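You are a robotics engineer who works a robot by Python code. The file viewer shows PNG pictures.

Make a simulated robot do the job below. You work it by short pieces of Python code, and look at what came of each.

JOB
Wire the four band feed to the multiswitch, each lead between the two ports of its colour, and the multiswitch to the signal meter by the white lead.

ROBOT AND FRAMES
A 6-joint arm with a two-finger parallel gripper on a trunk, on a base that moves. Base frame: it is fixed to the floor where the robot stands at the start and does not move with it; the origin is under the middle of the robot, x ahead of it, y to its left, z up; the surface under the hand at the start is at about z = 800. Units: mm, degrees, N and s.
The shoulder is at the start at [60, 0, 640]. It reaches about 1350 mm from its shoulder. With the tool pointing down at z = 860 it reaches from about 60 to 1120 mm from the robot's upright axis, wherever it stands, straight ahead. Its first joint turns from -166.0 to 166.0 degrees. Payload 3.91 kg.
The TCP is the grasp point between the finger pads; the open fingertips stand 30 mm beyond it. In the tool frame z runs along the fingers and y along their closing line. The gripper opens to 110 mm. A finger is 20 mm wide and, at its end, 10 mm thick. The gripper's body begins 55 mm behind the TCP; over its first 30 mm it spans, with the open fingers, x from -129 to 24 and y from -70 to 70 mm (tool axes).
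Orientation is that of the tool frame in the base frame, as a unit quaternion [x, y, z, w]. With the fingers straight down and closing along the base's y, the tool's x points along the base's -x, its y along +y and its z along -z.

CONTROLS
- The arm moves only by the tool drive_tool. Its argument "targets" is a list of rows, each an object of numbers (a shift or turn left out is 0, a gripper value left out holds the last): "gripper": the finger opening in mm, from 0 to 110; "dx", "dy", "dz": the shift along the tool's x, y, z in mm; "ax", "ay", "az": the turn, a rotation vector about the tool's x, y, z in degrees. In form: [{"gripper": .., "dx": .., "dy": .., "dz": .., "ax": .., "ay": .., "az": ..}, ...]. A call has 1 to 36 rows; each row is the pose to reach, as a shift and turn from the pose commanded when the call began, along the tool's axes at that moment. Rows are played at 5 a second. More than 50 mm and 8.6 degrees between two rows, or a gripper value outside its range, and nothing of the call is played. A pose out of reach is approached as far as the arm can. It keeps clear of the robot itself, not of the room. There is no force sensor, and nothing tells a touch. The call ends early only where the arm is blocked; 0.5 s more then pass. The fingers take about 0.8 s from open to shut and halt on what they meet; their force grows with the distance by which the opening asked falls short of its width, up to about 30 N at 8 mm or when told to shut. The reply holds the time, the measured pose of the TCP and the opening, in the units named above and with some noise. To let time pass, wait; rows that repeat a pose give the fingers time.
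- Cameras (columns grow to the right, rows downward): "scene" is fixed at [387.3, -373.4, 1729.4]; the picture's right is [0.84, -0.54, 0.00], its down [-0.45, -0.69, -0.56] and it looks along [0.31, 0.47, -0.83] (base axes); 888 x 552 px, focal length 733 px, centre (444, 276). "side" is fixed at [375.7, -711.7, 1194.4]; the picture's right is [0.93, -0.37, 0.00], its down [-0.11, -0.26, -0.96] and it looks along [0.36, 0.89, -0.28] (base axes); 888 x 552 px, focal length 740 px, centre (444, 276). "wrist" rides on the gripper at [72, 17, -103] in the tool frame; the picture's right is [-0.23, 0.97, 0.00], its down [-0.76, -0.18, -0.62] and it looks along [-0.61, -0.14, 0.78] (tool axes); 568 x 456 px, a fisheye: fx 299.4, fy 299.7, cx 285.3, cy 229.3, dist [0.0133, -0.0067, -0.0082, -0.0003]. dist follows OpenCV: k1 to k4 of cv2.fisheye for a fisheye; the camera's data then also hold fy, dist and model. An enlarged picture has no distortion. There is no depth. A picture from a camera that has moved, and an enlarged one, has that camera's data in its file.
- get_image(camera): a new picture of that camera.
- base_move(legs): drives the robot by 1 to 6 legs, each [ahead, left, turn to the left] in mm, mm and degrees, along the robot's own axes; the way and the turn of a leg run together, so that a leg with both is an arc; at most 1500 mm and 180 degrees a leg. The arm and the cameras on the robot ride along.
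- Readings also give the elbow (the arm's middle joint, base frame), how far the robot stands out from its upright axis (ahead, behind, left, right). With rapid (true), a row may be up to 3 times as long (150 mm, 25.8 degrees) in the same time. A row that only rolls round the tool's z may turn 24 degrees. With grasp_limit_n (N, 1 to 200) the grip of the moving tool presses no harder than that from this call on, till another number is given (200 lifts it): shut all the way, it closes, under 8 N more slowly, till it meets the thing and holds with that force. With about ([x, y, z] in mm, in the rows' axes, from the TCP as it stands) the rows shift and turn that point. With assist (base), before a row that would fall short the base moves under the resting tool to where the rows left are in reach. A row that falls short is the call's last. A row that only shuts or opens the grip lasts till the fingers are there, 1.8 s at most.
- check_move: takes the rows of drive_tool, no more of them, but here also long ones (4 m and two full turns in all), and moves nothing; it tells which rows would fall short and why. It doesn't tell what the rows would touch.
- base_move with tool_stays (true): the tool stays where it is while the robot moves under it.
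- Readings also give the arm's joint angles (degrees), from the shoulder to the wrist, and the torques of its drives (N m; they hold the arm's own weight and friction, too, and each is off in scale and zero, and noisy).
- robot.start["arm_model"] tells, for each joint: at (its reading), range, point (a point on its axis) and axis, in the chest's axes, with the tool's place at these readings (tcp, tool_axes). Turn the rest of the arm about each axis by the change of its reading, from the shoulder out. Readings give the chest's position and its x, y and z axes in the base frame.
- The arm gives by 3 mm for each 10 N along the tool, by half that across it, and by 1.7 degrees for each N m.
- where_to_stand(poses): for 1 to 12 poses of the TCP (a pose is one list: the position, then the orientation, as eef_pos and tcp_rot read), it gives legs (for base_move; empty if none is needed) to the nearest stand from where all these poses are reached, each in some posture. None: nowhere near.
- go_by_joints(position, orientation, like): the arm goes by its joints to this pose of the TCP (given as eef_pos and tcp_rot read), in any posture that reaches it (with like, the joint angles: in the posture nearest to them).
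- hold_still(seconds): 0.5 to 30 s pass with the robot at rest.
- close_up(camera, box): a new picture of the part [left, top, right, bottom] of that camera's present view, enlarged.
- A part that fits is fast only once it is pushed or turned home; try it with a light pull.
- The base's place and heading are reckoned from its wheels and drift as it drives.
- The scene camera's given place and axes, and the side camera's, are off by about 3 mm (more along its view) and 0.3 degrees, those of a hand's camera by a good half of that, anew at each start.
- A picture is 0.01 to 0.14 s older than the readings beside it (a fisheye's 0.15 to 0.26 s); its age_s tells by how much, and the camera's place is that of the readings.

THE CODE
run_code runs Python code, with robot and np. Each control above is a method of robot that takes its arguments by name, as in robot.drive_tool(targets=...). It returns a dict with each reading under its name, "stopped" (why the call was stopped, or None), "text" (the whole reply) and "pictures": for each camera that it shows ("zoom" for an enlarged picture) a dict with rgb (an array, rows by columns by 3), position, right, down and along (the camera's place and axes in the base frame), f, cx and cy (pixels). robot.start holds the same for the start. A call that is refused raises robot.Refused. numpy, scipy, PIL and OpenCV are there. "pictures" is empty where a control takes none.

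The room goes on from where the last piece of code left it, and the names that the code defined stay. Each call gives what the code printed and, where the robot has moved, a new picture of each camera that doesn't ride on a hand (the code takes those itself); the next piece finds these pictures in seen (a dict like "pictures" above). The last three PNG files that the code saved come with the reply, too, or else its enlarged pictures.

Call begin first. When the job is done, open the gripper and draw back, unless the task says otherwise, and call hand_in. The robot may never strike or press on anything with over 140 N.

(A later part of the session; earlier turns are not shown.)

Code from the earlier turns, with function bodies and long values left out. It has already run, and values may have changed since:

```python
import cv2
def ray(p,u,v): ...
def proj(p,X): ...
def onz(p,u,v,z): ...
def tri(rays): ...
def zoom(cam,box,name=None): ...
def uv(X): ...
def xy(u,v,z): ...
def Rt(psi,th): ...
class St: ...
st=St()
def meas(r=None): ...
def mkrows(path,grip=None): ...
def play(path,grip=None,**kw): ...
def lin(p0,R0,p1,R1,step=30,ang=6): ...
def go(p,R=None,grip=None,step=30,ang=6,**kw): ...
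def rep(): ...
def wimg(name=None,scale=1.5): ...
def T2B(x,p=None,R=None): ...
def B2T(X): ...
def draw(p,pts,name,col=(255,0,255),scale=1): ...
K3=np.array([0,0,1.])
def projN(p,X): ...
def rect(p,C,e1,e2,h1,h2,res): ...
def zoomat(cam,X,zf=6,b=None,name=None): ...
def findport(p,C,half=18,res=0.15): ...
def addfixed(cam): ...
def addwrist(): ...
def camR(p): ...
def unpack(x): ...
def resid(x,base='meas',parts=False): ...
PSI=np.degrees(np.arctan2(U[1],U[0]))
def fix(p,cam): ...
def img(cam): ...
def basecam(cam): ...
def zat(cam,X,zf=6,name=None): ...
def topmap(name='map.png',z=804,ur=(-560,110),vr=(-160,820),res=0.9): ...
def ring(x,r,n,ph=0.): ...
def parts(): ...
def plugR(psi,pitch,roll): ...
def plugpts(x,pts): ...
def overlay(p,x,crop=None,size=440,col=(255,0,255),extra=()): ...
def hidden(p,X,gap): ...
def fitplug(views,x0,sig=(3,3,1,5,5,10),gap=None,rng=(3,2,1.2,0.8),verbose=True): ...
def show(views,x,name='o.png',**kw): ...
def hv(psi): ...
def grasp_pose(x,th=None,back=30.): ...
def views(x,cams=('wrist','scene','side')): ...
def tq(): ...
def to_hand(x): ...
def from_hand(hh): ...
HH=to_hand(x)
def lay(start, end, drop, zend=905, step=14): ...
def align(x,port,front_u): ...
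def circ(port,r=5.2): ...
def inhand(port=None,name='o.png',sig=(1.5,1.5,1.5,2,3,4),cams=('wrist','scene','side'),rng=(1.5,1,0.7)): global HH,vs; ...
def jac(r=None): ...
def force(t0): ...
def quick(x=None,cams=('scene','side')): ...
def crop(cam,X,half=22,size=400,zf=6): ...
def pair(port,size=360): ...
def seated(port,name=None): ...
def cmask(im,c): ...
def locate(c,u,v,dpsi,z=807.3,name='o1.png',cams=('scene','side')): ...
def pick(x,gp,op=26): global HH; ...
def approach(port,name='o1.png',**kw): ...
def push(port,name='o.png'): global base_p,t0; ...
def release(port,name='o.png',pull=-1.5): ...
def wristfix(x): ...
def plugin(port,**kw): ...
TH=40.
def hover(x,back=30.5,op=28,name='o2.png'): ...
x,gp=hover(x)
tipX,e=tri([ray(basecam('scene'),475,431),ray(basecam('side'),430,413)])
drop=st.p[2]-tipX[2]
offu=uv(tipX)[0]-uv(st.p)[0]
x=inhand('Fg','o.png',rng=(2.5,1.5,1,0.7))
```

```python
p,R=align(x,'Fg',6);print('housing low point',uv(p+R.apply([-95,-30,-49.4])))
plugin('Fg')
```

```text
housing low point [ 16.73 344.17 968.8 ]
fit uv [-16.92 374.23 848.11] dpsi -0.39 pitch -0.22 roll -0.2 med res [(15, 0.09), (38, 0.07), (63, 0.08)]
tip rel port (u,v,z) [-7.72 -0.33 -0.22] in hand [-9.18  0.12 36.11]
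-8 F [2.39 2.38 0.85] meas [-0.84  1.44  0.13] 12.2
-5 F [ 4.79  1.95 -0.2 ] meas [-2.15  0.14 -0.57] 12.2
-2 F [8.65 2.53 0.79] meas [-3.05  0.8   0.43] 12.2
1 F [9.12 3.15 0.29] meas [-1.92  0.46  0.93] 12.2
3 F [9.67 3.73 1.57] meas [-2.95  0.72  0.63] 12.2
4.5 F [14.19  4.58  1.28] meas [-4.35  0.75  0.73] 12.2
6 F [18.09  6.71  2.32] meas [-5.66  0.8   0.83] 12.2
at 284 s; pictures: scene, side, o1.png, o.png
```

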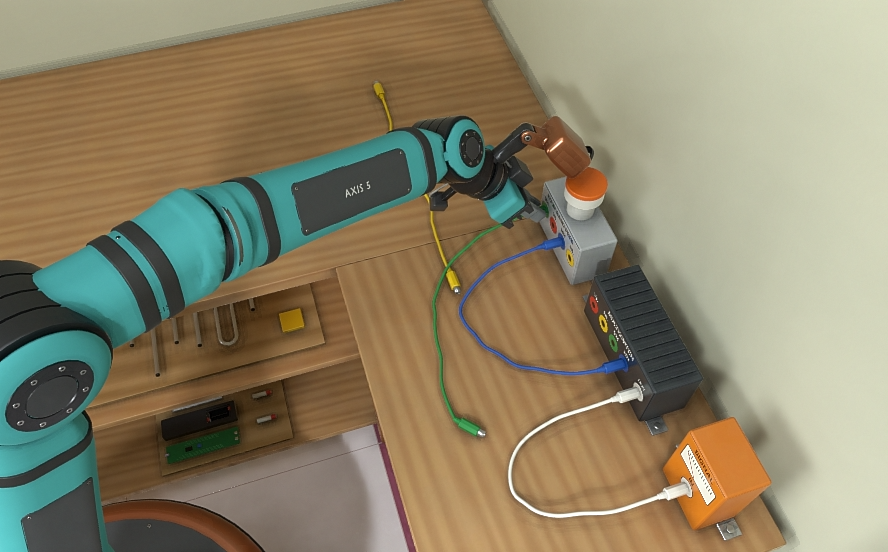

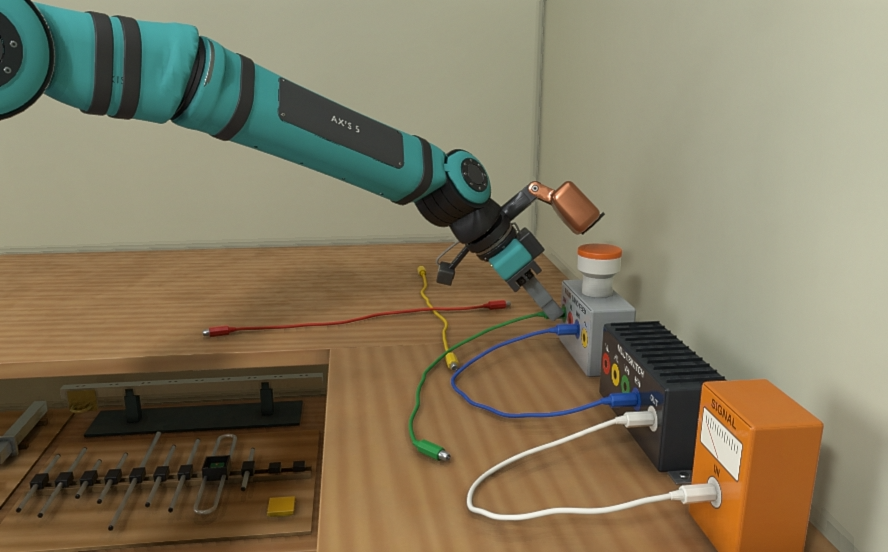

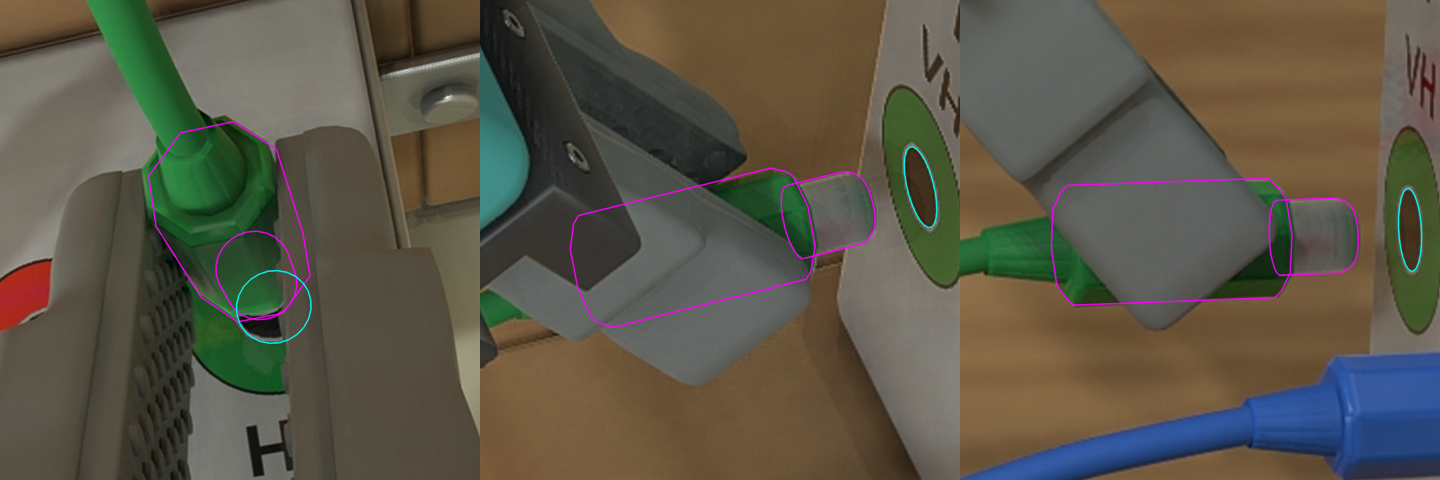

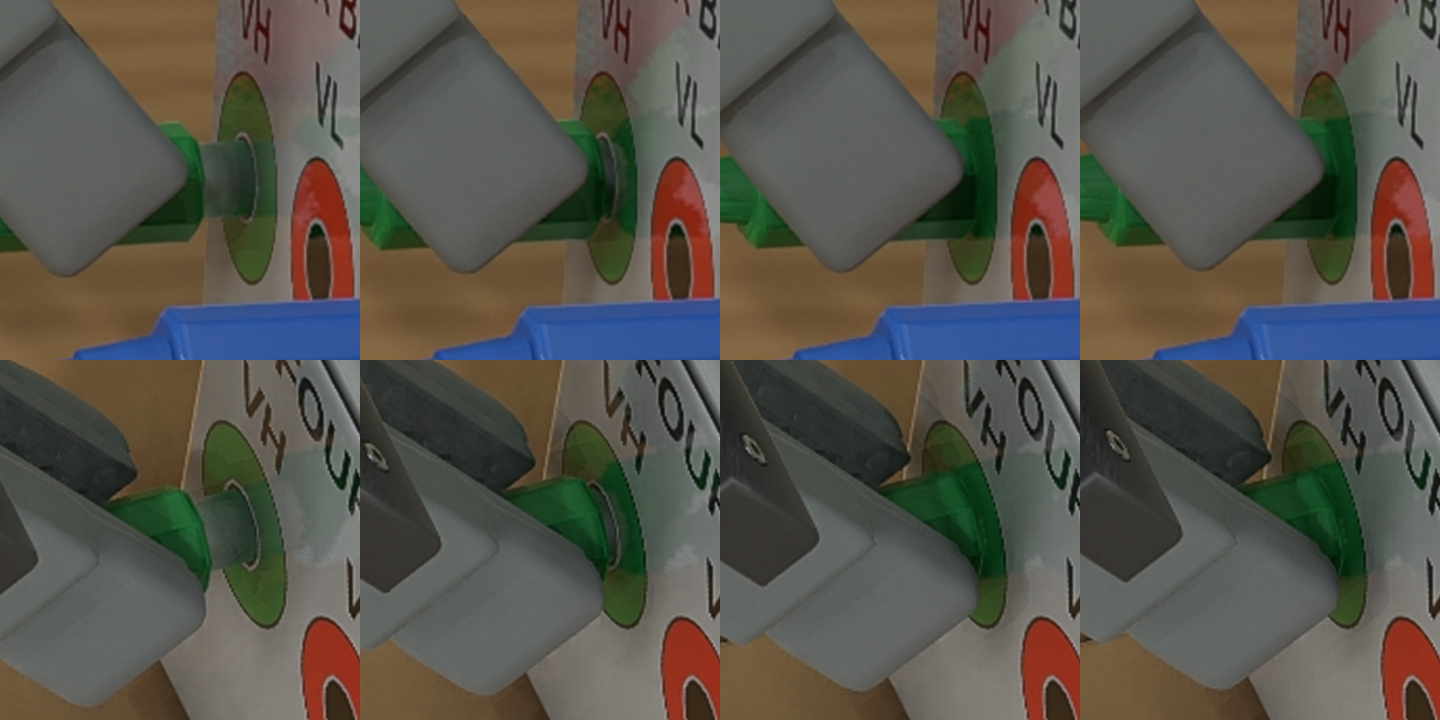

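```python
release('Fg','o3.png')
c0=uv(onz(basecam('scene'),469,427,807));print(c0)
x=locate('g',c0[0],c0[1],-50)
```

```text
0.3 F [5.51 3.42 1.85] meas [-0.15  0.75  0.63] 12.2
-1.5 F [-1.74  1.4  -0.27] meas [1.48 0.6  0.43] 12.2
4.5 F [13.54  4.16  1.09] meas [-4.35  0.75  0.63] 12.2
0.7 F [3.52 2.31 0.22] meas [-0.55  0.75  0.53] 12.2
Fg front [ 0.11 -0.51  0.1 ] yaw 0.2 pitch 0.1 roll -12.9
[-219.07   90.2   807.  ]
fit uv [-209.58   79.51  808.12] dpsi -47.20 pitch -0.84 roll 5.8 med res [(126, 0.1), (112, 0.07)]
at 291 s; pictures: scene, side, o3.png, o1.png
```

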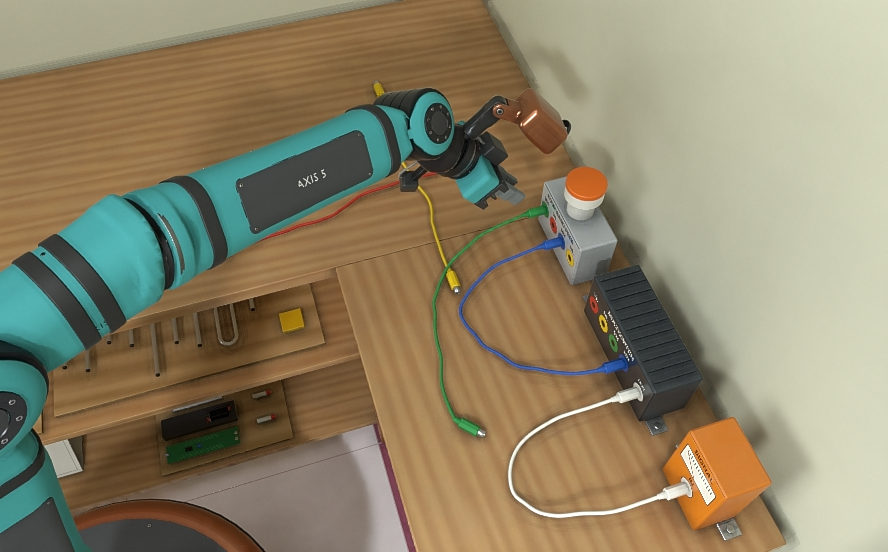

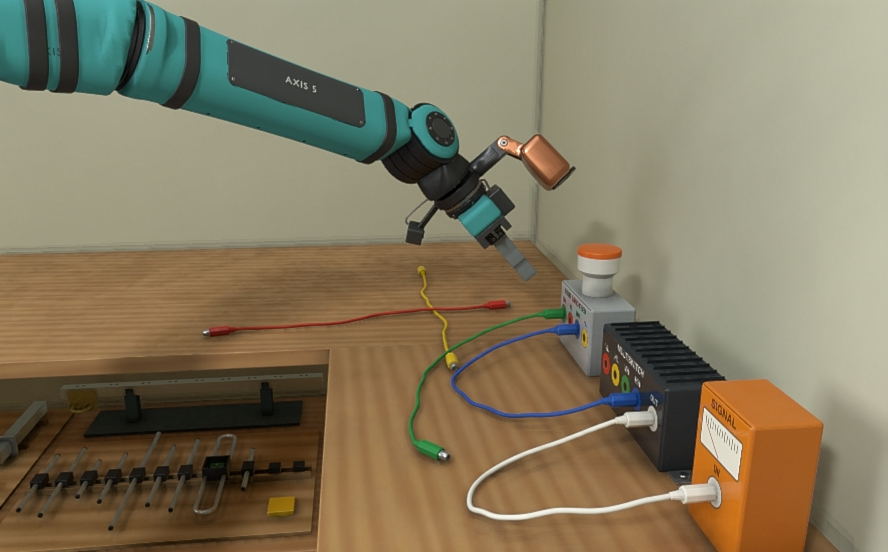

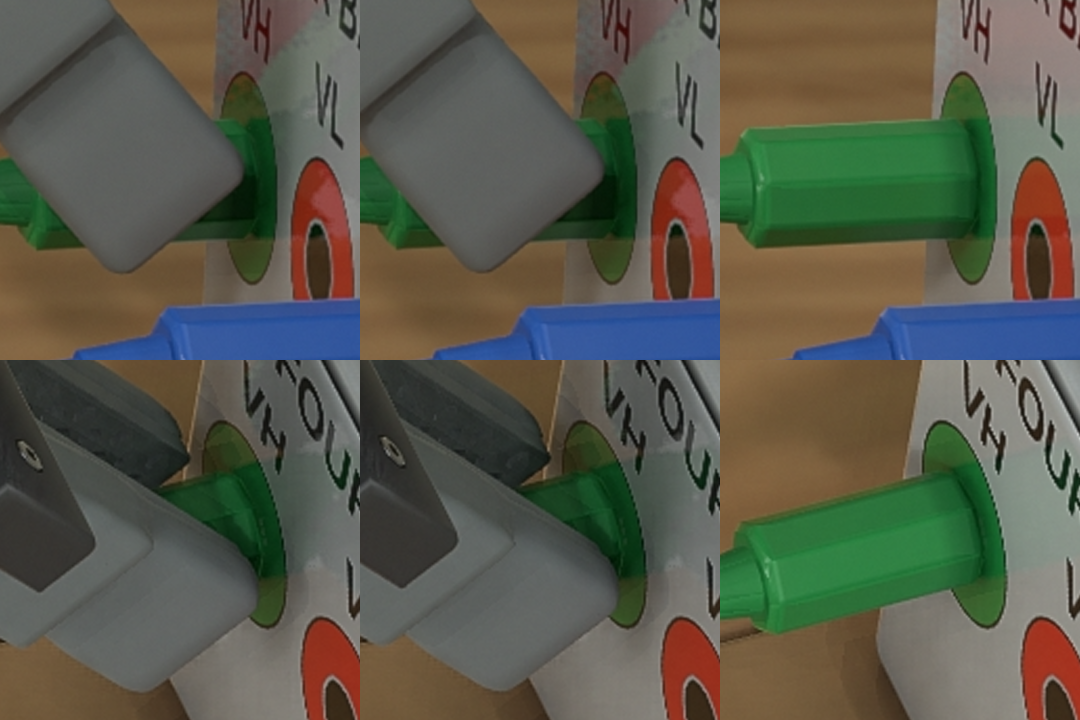

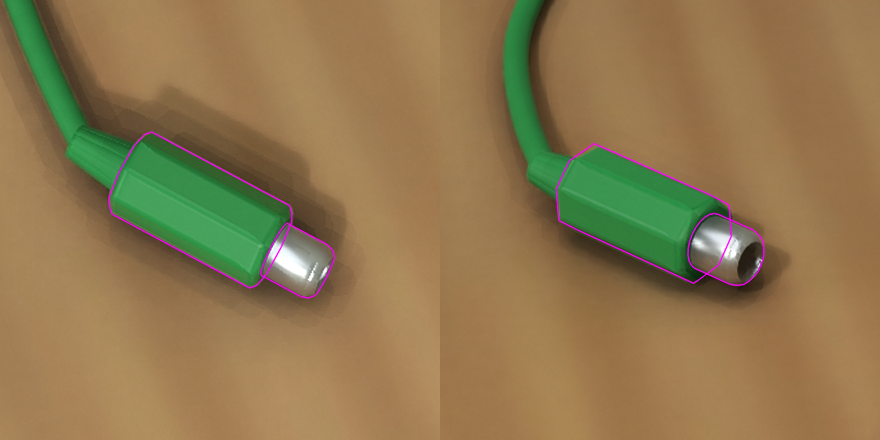

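```python
x,gp=hover(x)
pick(x,gp)
go(xy(-200,115,950),Rt(PSI-15,TH),step=12,ang=4)
go(xy(-100,129,950),Rt(PSI,TH),step=12,ang=4)
go(xy(-75,129,895),step=12);st.last=robot.hold_still(seconds=0.5);rep()
x=inhand('Mg','o.png',rng=(2.5,1.5,1,0.7))
```

```text
fit uv [-209.58   80.29  806.91] dpsi -48.22 pitch -0.54 roll -1.5 med res [(89, 0.07)]
side shift 0.5267664335830676 dz -1.2133855125121045
t 298.9 uv [-230.44  103.63  830.4 ] err [-0.15  1.47  0.19] rot err [-0.1  -0.19  0.25] gap 12.5 q [-7.0, -4.6, 0.0, 126.0, -48.5, 53.4, 97.6]
t 306.9 uv [-73.78 129.46 895.  ] err [1.3  0.13 0.  ] rot err [-0.13  0.   -0.06] gap 12.5 q [3.6, 1.2, 0.0, 112.5, -16.2, 27.6, 23.1]
fit uv [-43.77 129.1  872.45] dpsi 0.50 pitch -0.82 roll 5.5 med res [(16, 0.27), (37, 0.09), (61, 0.06)]
tip rel port (u,v,z) [-34.57  -0.24  24.02] in hand [-9.43  0.1  37.35]
at 307 s; pictures: scene, side, o2.png, o.png
```

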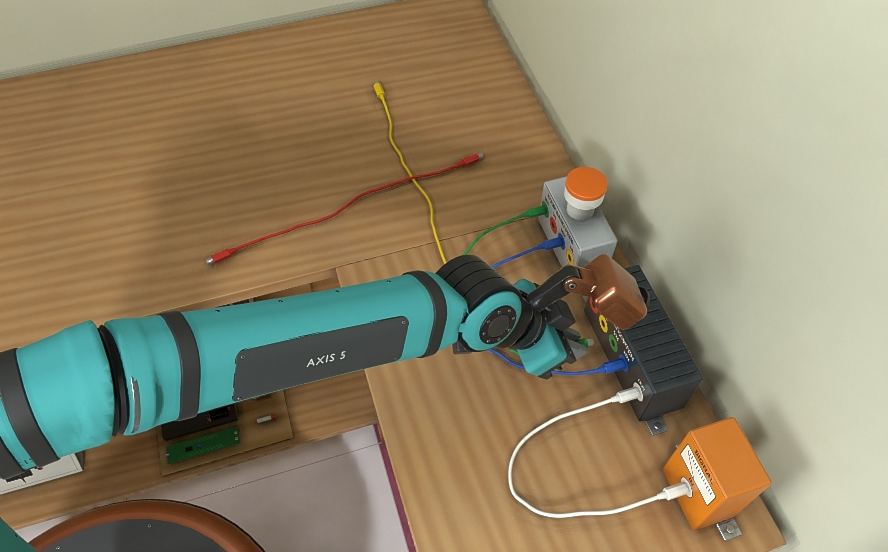

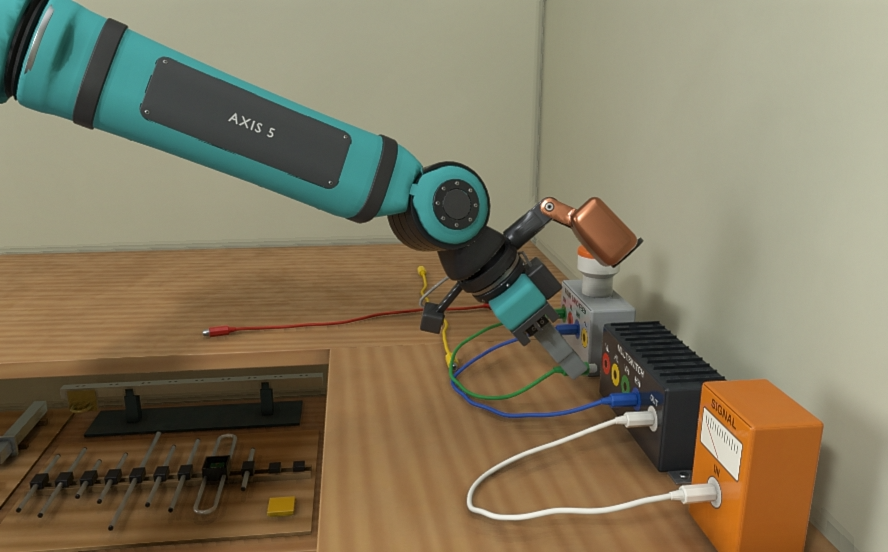

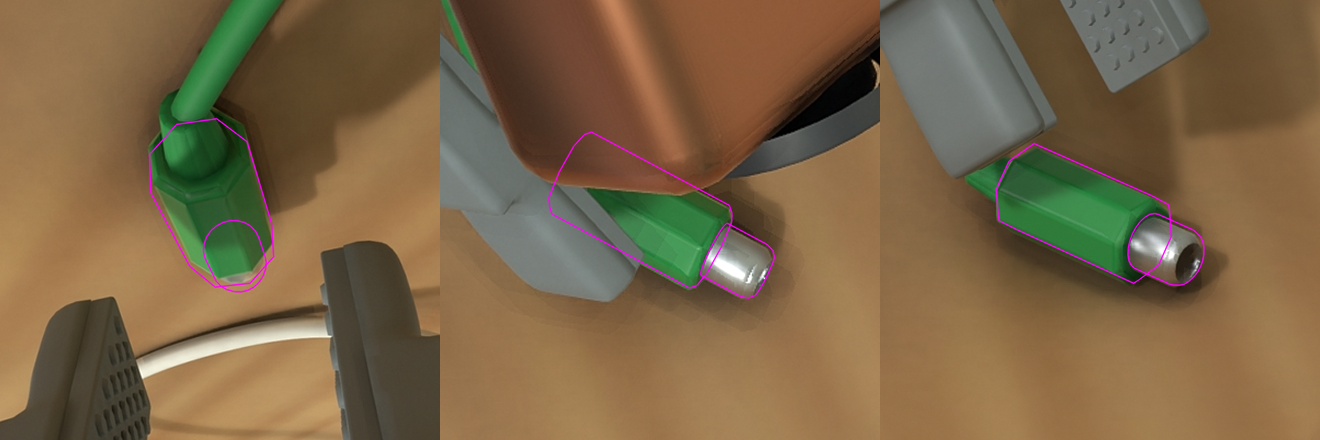

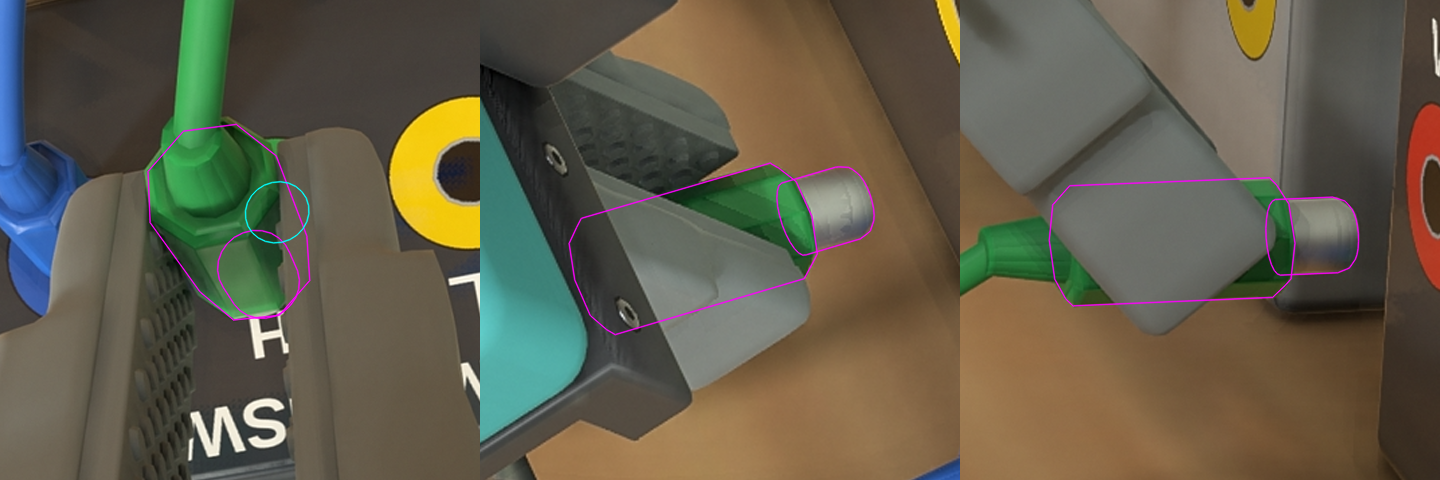

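```python
def zeroroll():
    global HH
    x=from_hand(HH);x[5]=0;HH=to_hand(x)
def approach(port,name='o1.png',**kw):
    zeroroll()
    p,R=align(from_hand(HH),port,-24);go(p+K3*10,R,step=10,ang=3)
    p,R=align(from_hand(HH),port,-17);go(p,R,step=5);st.last=robot.hold_still(seconds=0.5)
    return inhand(port,name,**kw)
plugin('Mg')
```

```text
fit uv [-16.9  129.51 848.35] dpsi -0.05 pitch 0.15 roll -0.8 med res [(17, 0.16), (39, 0.06), (60, 0.09)]
tip rel port (u,v,z) [-7.7   0.08  0.07] in hand [-9.54  0.19 37.38]
-8 F [ 1.78 -1.44  1.05] meas [0.06 0.07 0.47] 12.5
-5 F [ 5.3  -1.21 -0.3 ] meas [-1.79  1.21  0.57] 12.5
-2 F [8.35 0.55 1.27] meas [-2.57  1.39 -0.03] 12.5
1 F [ 9.53 -0.23  1.28] meas [-2.3   0.82 -0.83] 12.5
3 F [ 9.27 -0.66  1.7 ] meas [-2.44  0.8   1.17] 12.5
4.5 F [12.18  0.18  0.96] meas [-3.84  0.83  1.27] 12.5
6 F [18.16 -0.72  2.51] meas [-5.1   0.69  1.47] 12.5
at 316 s; pictures: scene, side, o1.png, o.png
```

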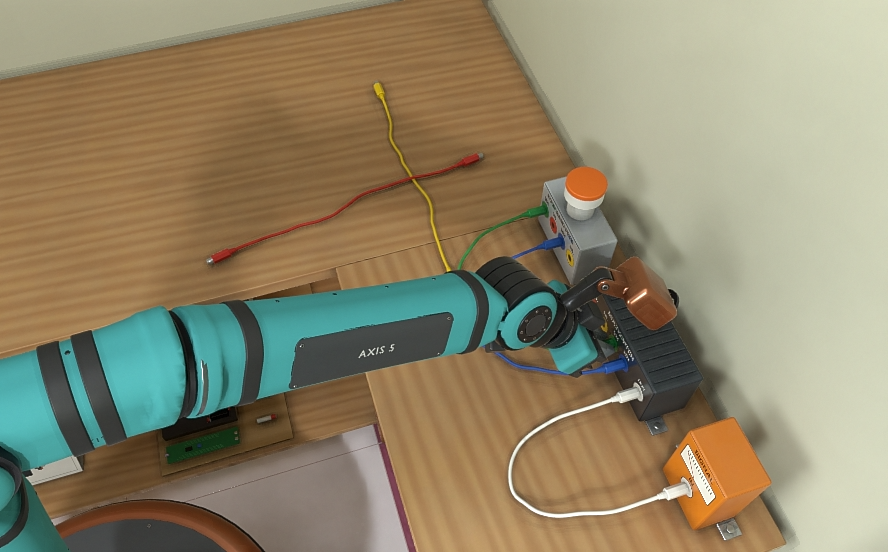

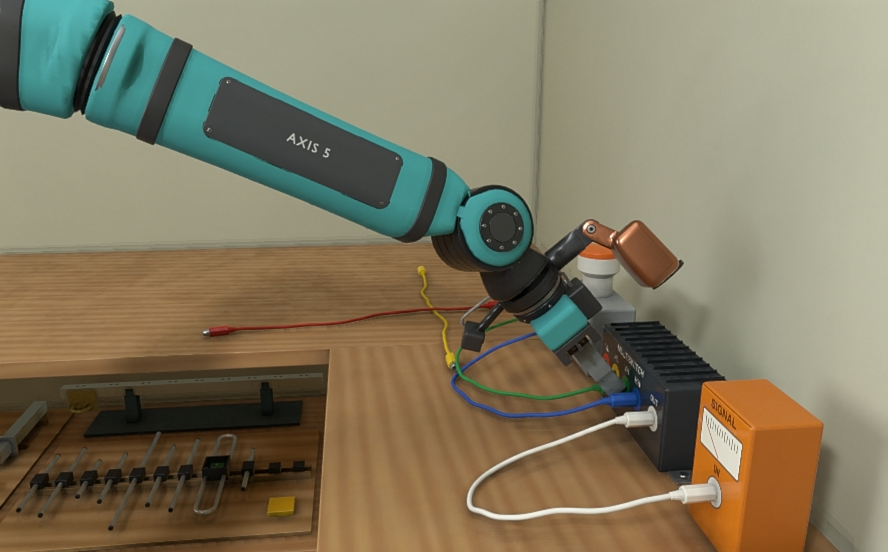

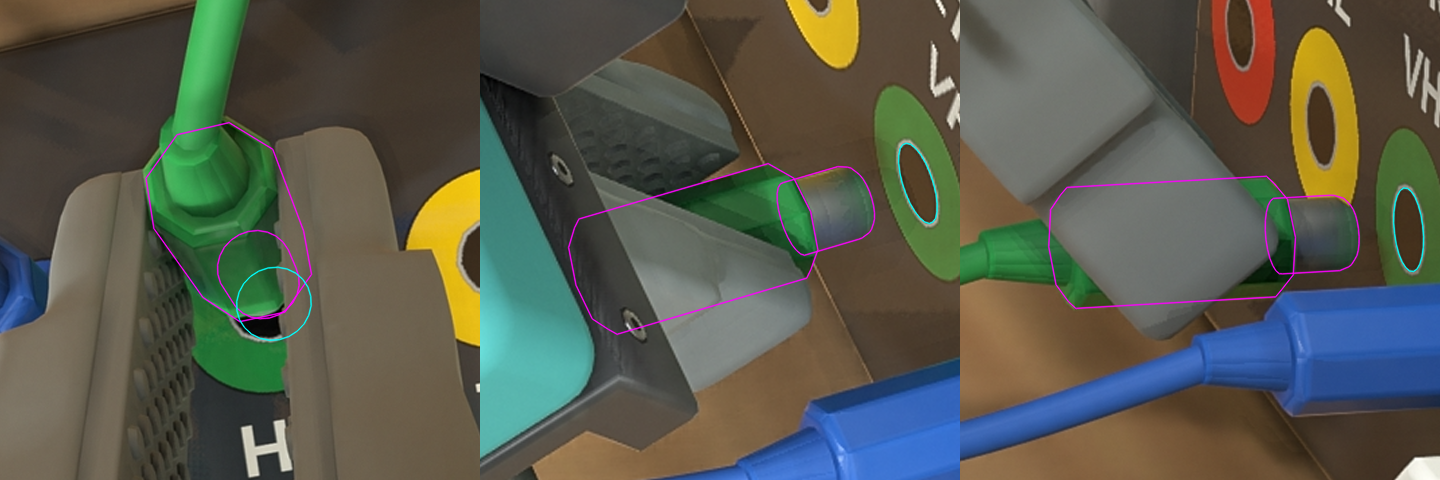

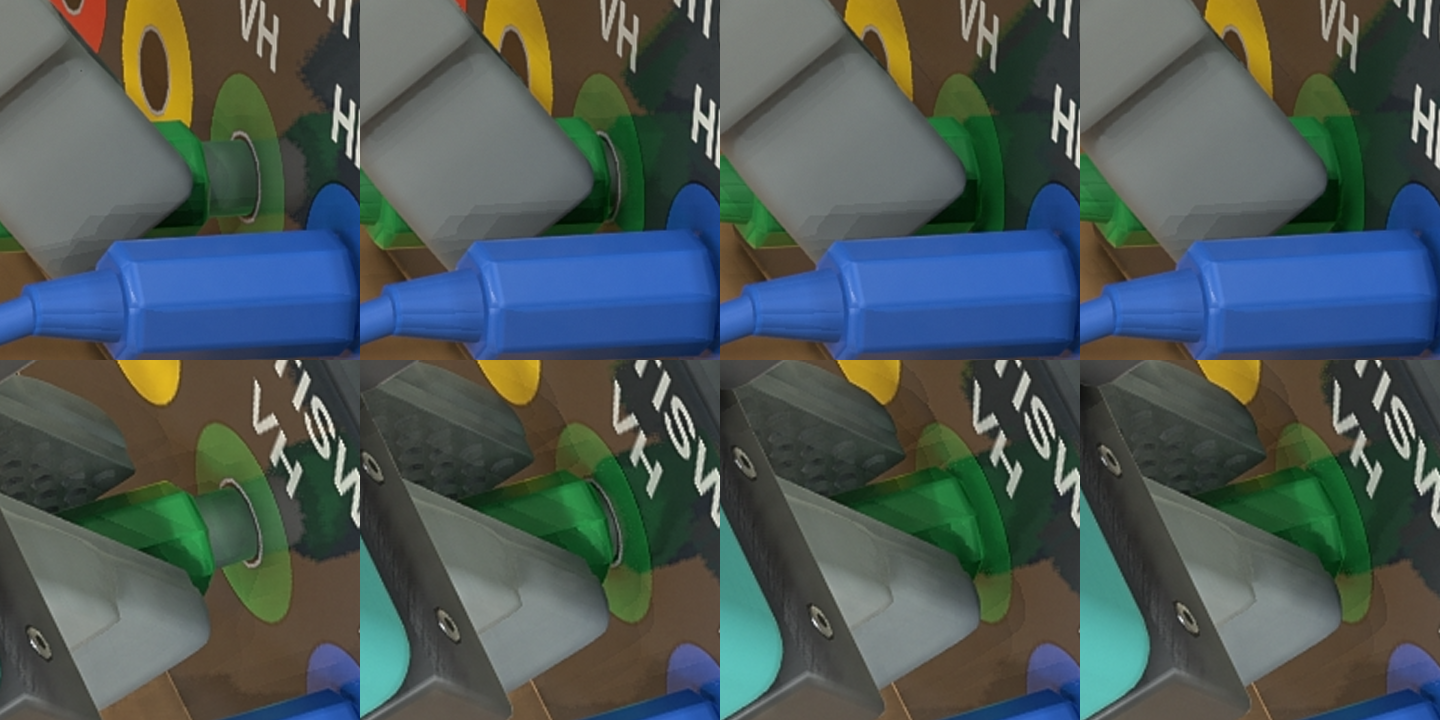

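```python
release('Mg','o3.png')
go(xy(-200,-100,1050),step=30)
topmap()
x=locate('r',-493,472,190)
gp,gR=grasp_pose(x,TH,back=30.5)
print(robot.check_move(targets=mkrows([(xy(-330,330,1000),Rt(PSI+95,TH)),(gp+[0,0,100],gR),(gp,gR)]))['text'])
```

```text
0.3 F [1.09 1.62 1.89] meas [0.41 0.63 1.07] 12.4
-1.5 F [-3.81 -0.59  0.25] meas [2.02 0.58 0.87] 12.4
4.5 F [10.46  0.43  0.91] meas [-3.81  0.73  1.17] 12.4
0.7 F [3.16 0.03 0.39] meas [-0.11  0.71  1.07] 12.4
Mg front [-0.27 -0.29  0.49] yaw -0.4 pitch 0.4 roll 15.2
fit uv [-506.42  466.09  808.95] dpsi -166.22 pitch -0.12 roll 7.9 med res [(127, 0.09), (129, 0.2)]
would fall short: row 2, 3 (row 2: the arm would meet the robot's body; short by 61.0 mm and 73.0 degrees; another posture of the arm reaches the last pose; with assist the robot looks for a place from which the rows are in reach)
at 325 s; pictures: scene, side, o3.png, map.png, o1.png
```

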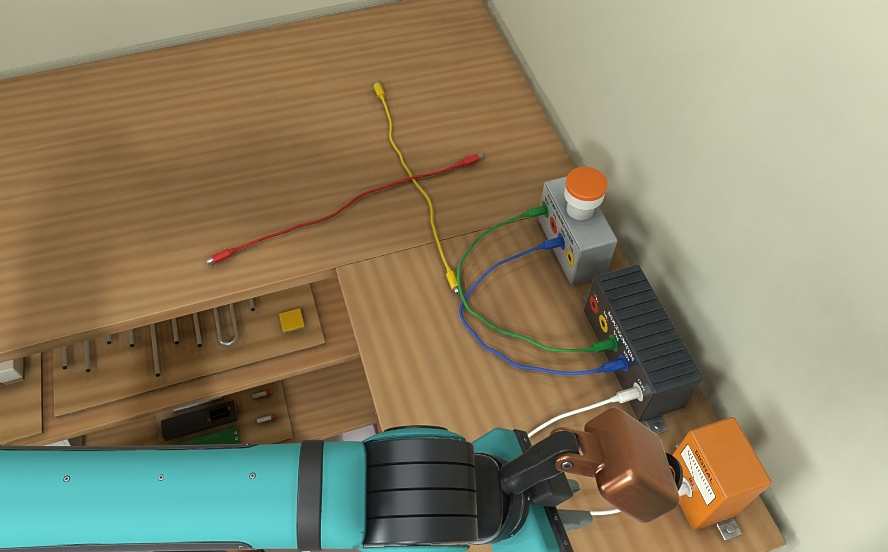

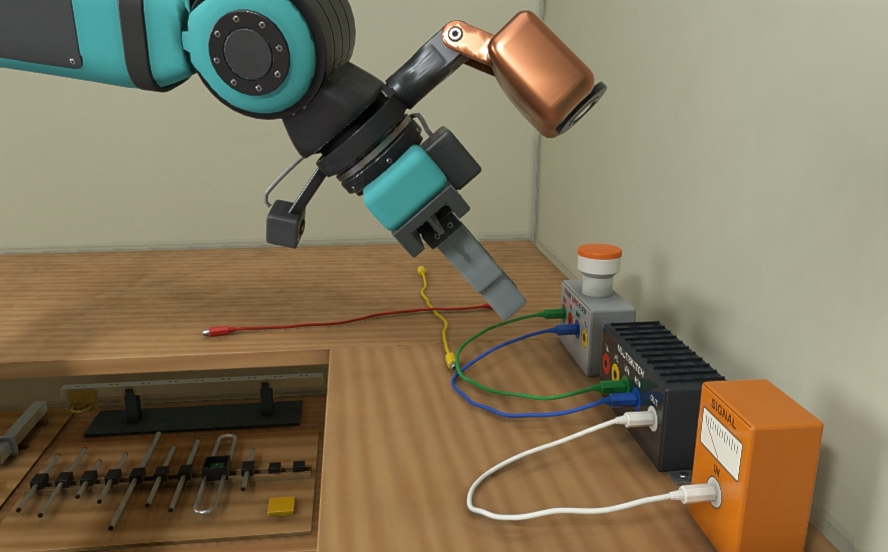

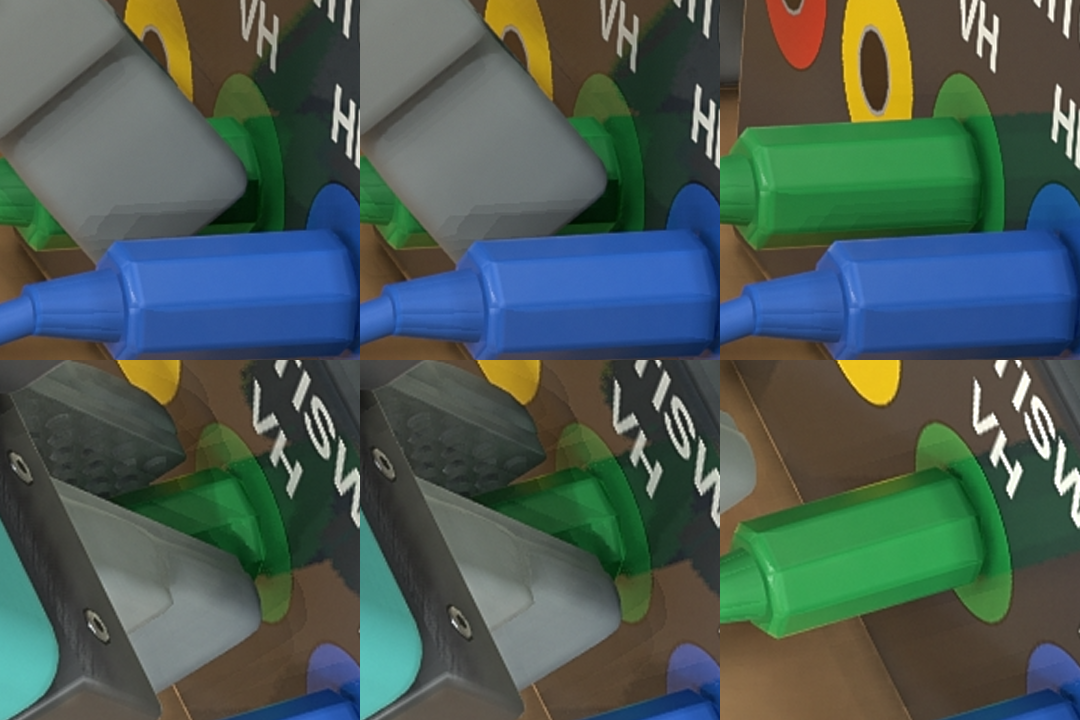

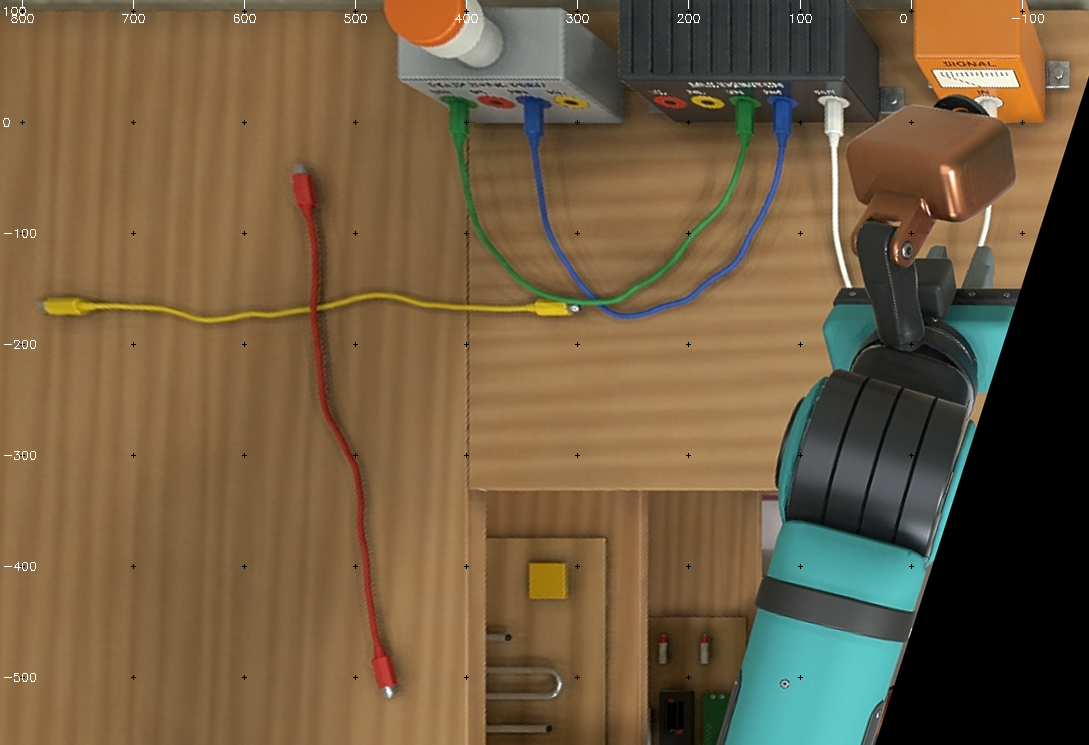

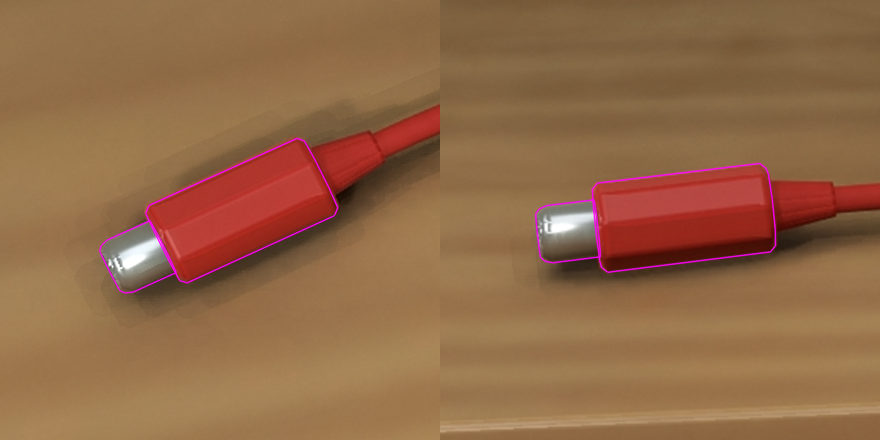

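```python
for mids in [[(-230,350,1000,0),(-230,400,1000,90),(-350,450,980,150)],[(-280,300,1000,90),(-380,440,950,170)]]:
    rows=[(xy(a,b,c),Rt(PSI+d,TH)) for a,b,c,d in mids]+[(gp+[0,0,100],gR),(gp,gR),(gp+[0,0,200],gR)]
    print(robot.check_move(targets=mkrows(rows))['text'])
```

```text
would fall short: row 4, 5, 6 (row 4: the arm would meet the robot's body; short by 33.0 mm and 75.0 degrees; no clear posture reaches the last pose from here; it does with the base 100.0 mm ahead and 0.0 to the left; it does with the tool turned by [11.0, 0.0, -10.0] degrees about the base axes; with assist the robot looks for a place from which the rows are in reach)
would fall short: row 3, 4, 5 (row 3: the arm would meet the robot's body; short by 24.0 mm and 75.0 degrees; no clear posture reaches the last pose from here; it does with the base 100.0 mm ahead and 0.0 to the left; it does with the tool turned by [11.0, 0.0, -10.0] degrees about the base axes; with assist the robot looks for a place from which the rows are in reach)
at 325 s; pictures: scene, side
```

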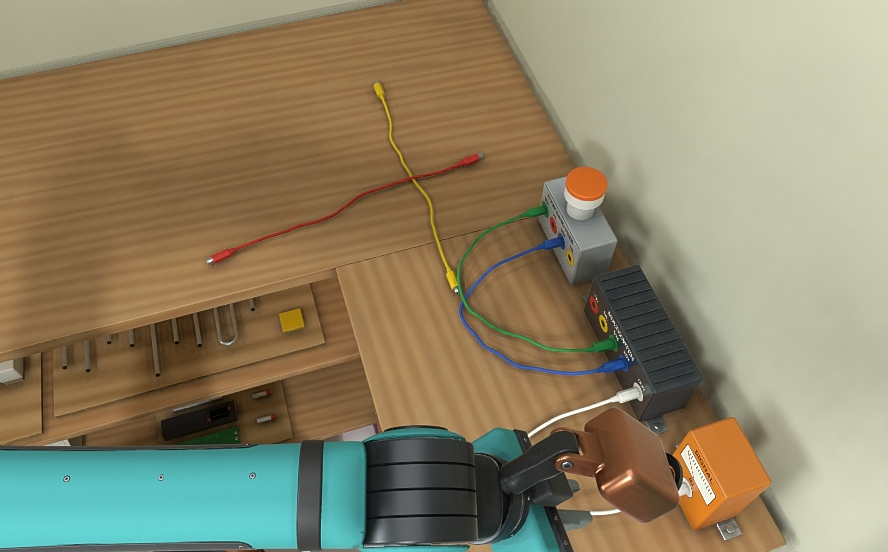

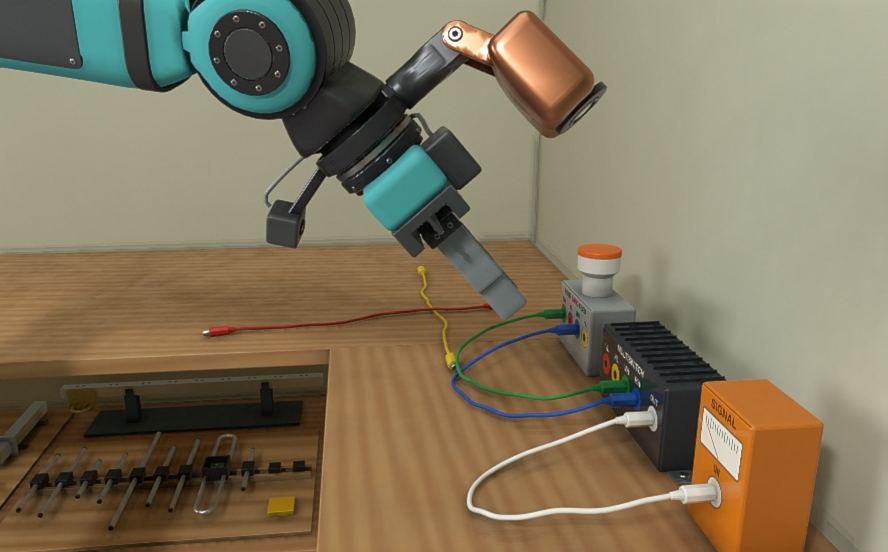

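```python
x=locate('r',-60,543,10)
go(xy(-150,450,1020),Rt(PSI,TH))
x,gp=hover(x)
pick(x,gp)
go(xy(-110,545,1000),Rt(PSI,TH),step=12)
go(xy(-170,530,1130),step=12)
go(xy(-270,510,1235),step=12)
go(xy(-340,490,1290),step=10)
go(xy(-340,490,1325),step=10);st.last=robot.hold_still(seconds=1);rep()
```

```text
fit uv [-48.94 544.72 807.38] dpsi 11.65 pitch -1.98 roll -4.1 med res [(120, 0.09), (118, 0.19)]
fit uv [-49.   544.82 806.89] dpsi 10.41 pitch -3.08 roll -3.0 med res [(82, 0.12)]
side shift 0.11142080262651922 dz -0.4915253553109551
t 336.1 uv [-79.79 539.96 829.2 ] err [-0.59  1.49 -1.01] rot err [-0.01  0.23  0.09] gap 12.5 q [-26.2, 19.0, 0.0, 96.4, -35.0, 33.4, 53.8]
t 351.6 uv [-341.92  491.59 1324.7 ] err [-1.44  2.03 -0.3 ] rot err [-0.06  0.03  0.1 ] gap 12.4 q [-42.4, 2.6, 0.0, 64.7, -32.8, 88.4, 51.0]
at 352 s; pictures: scene, side, o1.png, o2.png
```

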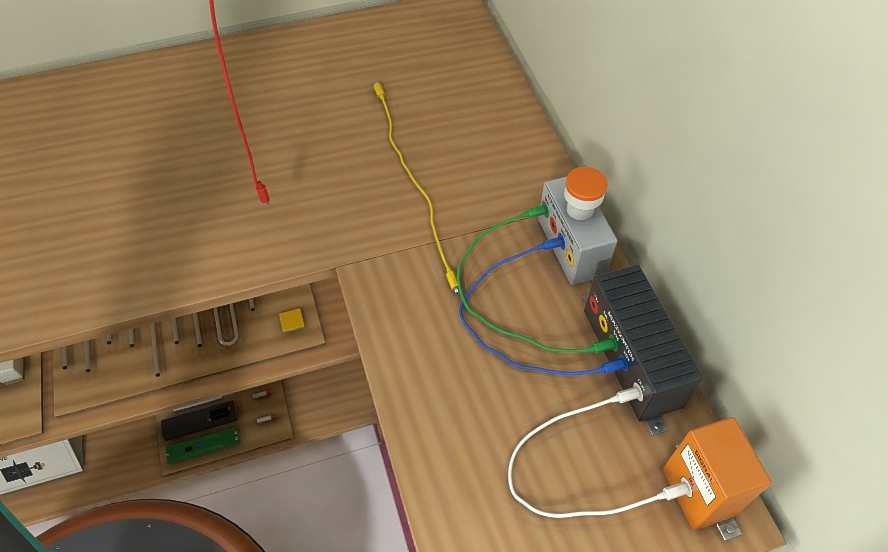

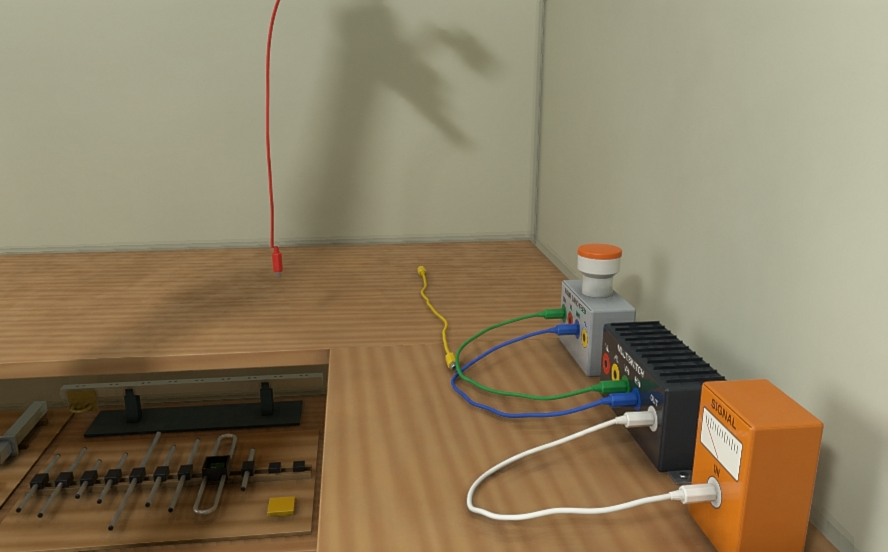

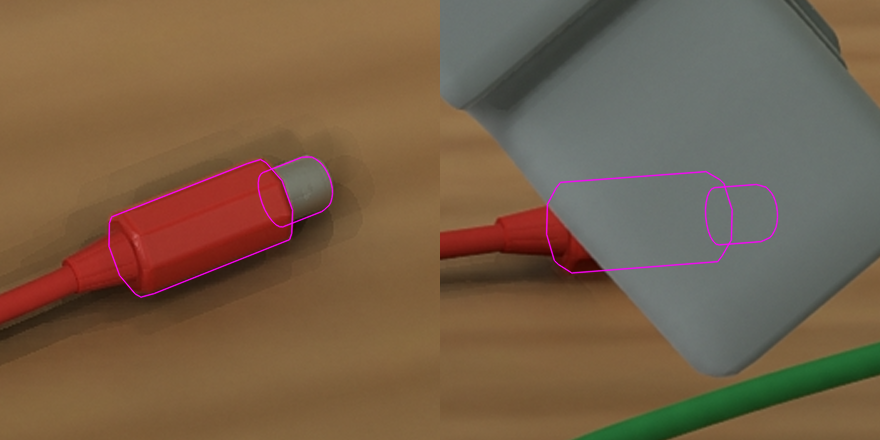

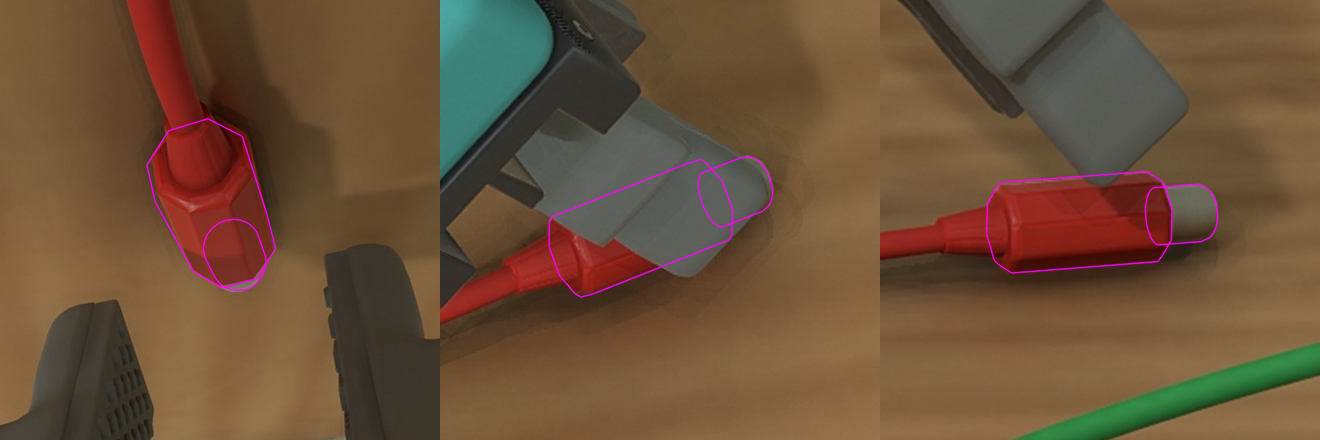

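```python
go(xy(-190,380,1320),step=15);go(xy(-155,40,1305),step=15);st.last=robot.hold_still(seconds=2.5);rep()
```

```text
t 365.7 uv [-155.44   41.04 1304.6 ] err [-0.15  1.12 -0.4 ] rot err [ 0.01 -0.02 -0.13] gap 12.4 q [12.1, -5.6, 0.0, 75.7, -2.1, 69.8, 3.1]
at 366 s; pictures: scene, side
```

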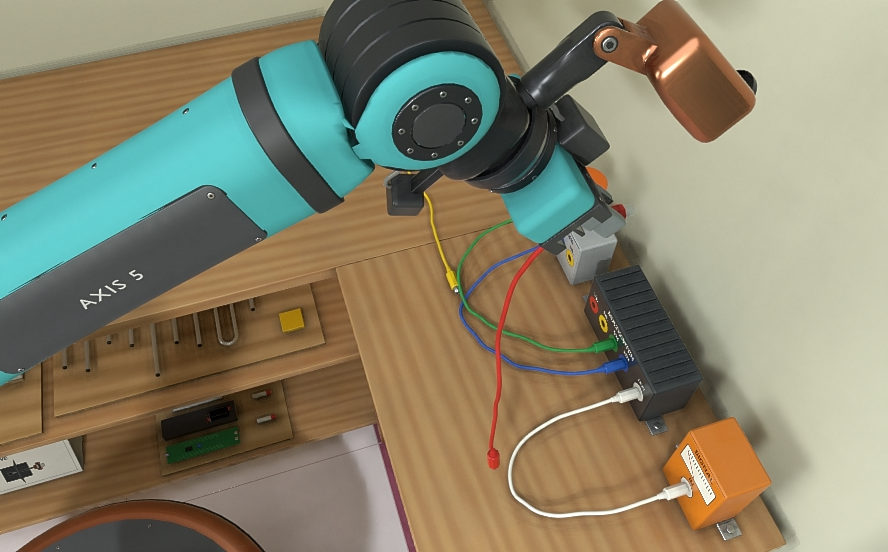

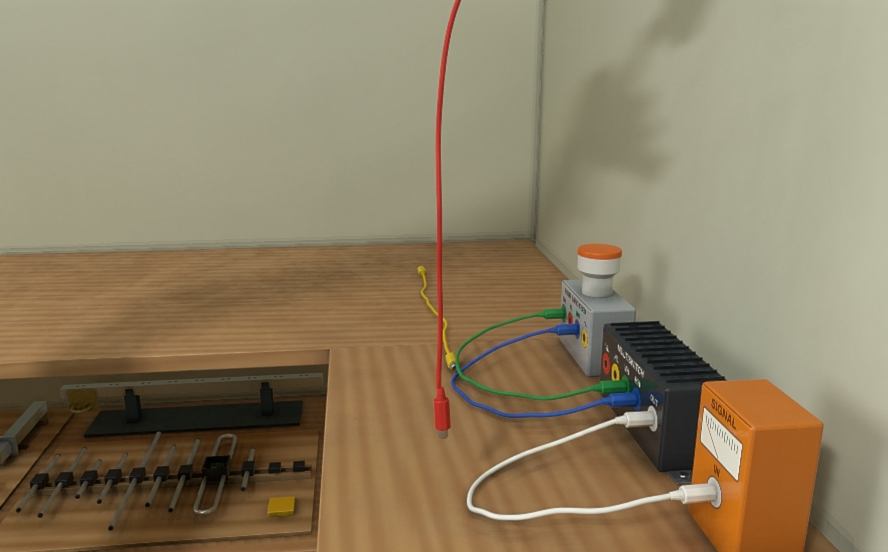

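```python
tipX,e=tri([ray(basecam('scene'),494,468),ray(basecam('side'),443.5,438)]);print(uv(tipX),e)
def blob(cam,c,near):
    p=img(cam);m=cv2.morphologyEx(cmask(p['rgb'],c),cv2.MORPH_OPEN,np.ones((8,8),np.uint8));n,lab,s_,cen=cv2.connectedComponentsWithStats(m)
    q=projN(p,near);i=1+np.argmin(np.linalg.norm(cen[1:]-q,axis=1));return ray(p,*cen[i])
for i in range(10):
    X,e=tri([blob('scene','r',tipX+K3*23),blob('side','r',tipX+K3*23)]);print(uv(X),e);robot.hold_still(seconds=0.7)
```

```text
[-216.02    9.44  864.99] [0.32, 0.32]
[-212.1    51.66  873.42] [1.11, 1.11]
[-218.94   44.19  886.5 ] [0.14, 0.14]
[-219.23   41.66  887.34] [0.1, 0.1]
[-219.26   41.62  887.38] [0.13, 0.13]
[-219.2    41.77  887.32] [0.09, 0.09]
[-219.24   41.75  887.29] [0.1, 0.1]
[-219.28   41.64  887.32] [0.1, 0.1]
[-219.27   41.62  887.37] [0.12, 0.12]
[-219.23   41.75  887.3 ] [0.11, 0.11]
[-219.24   41.67  887.33] [0.09, 0.09]
at 377 s; pictures: scene, side
```

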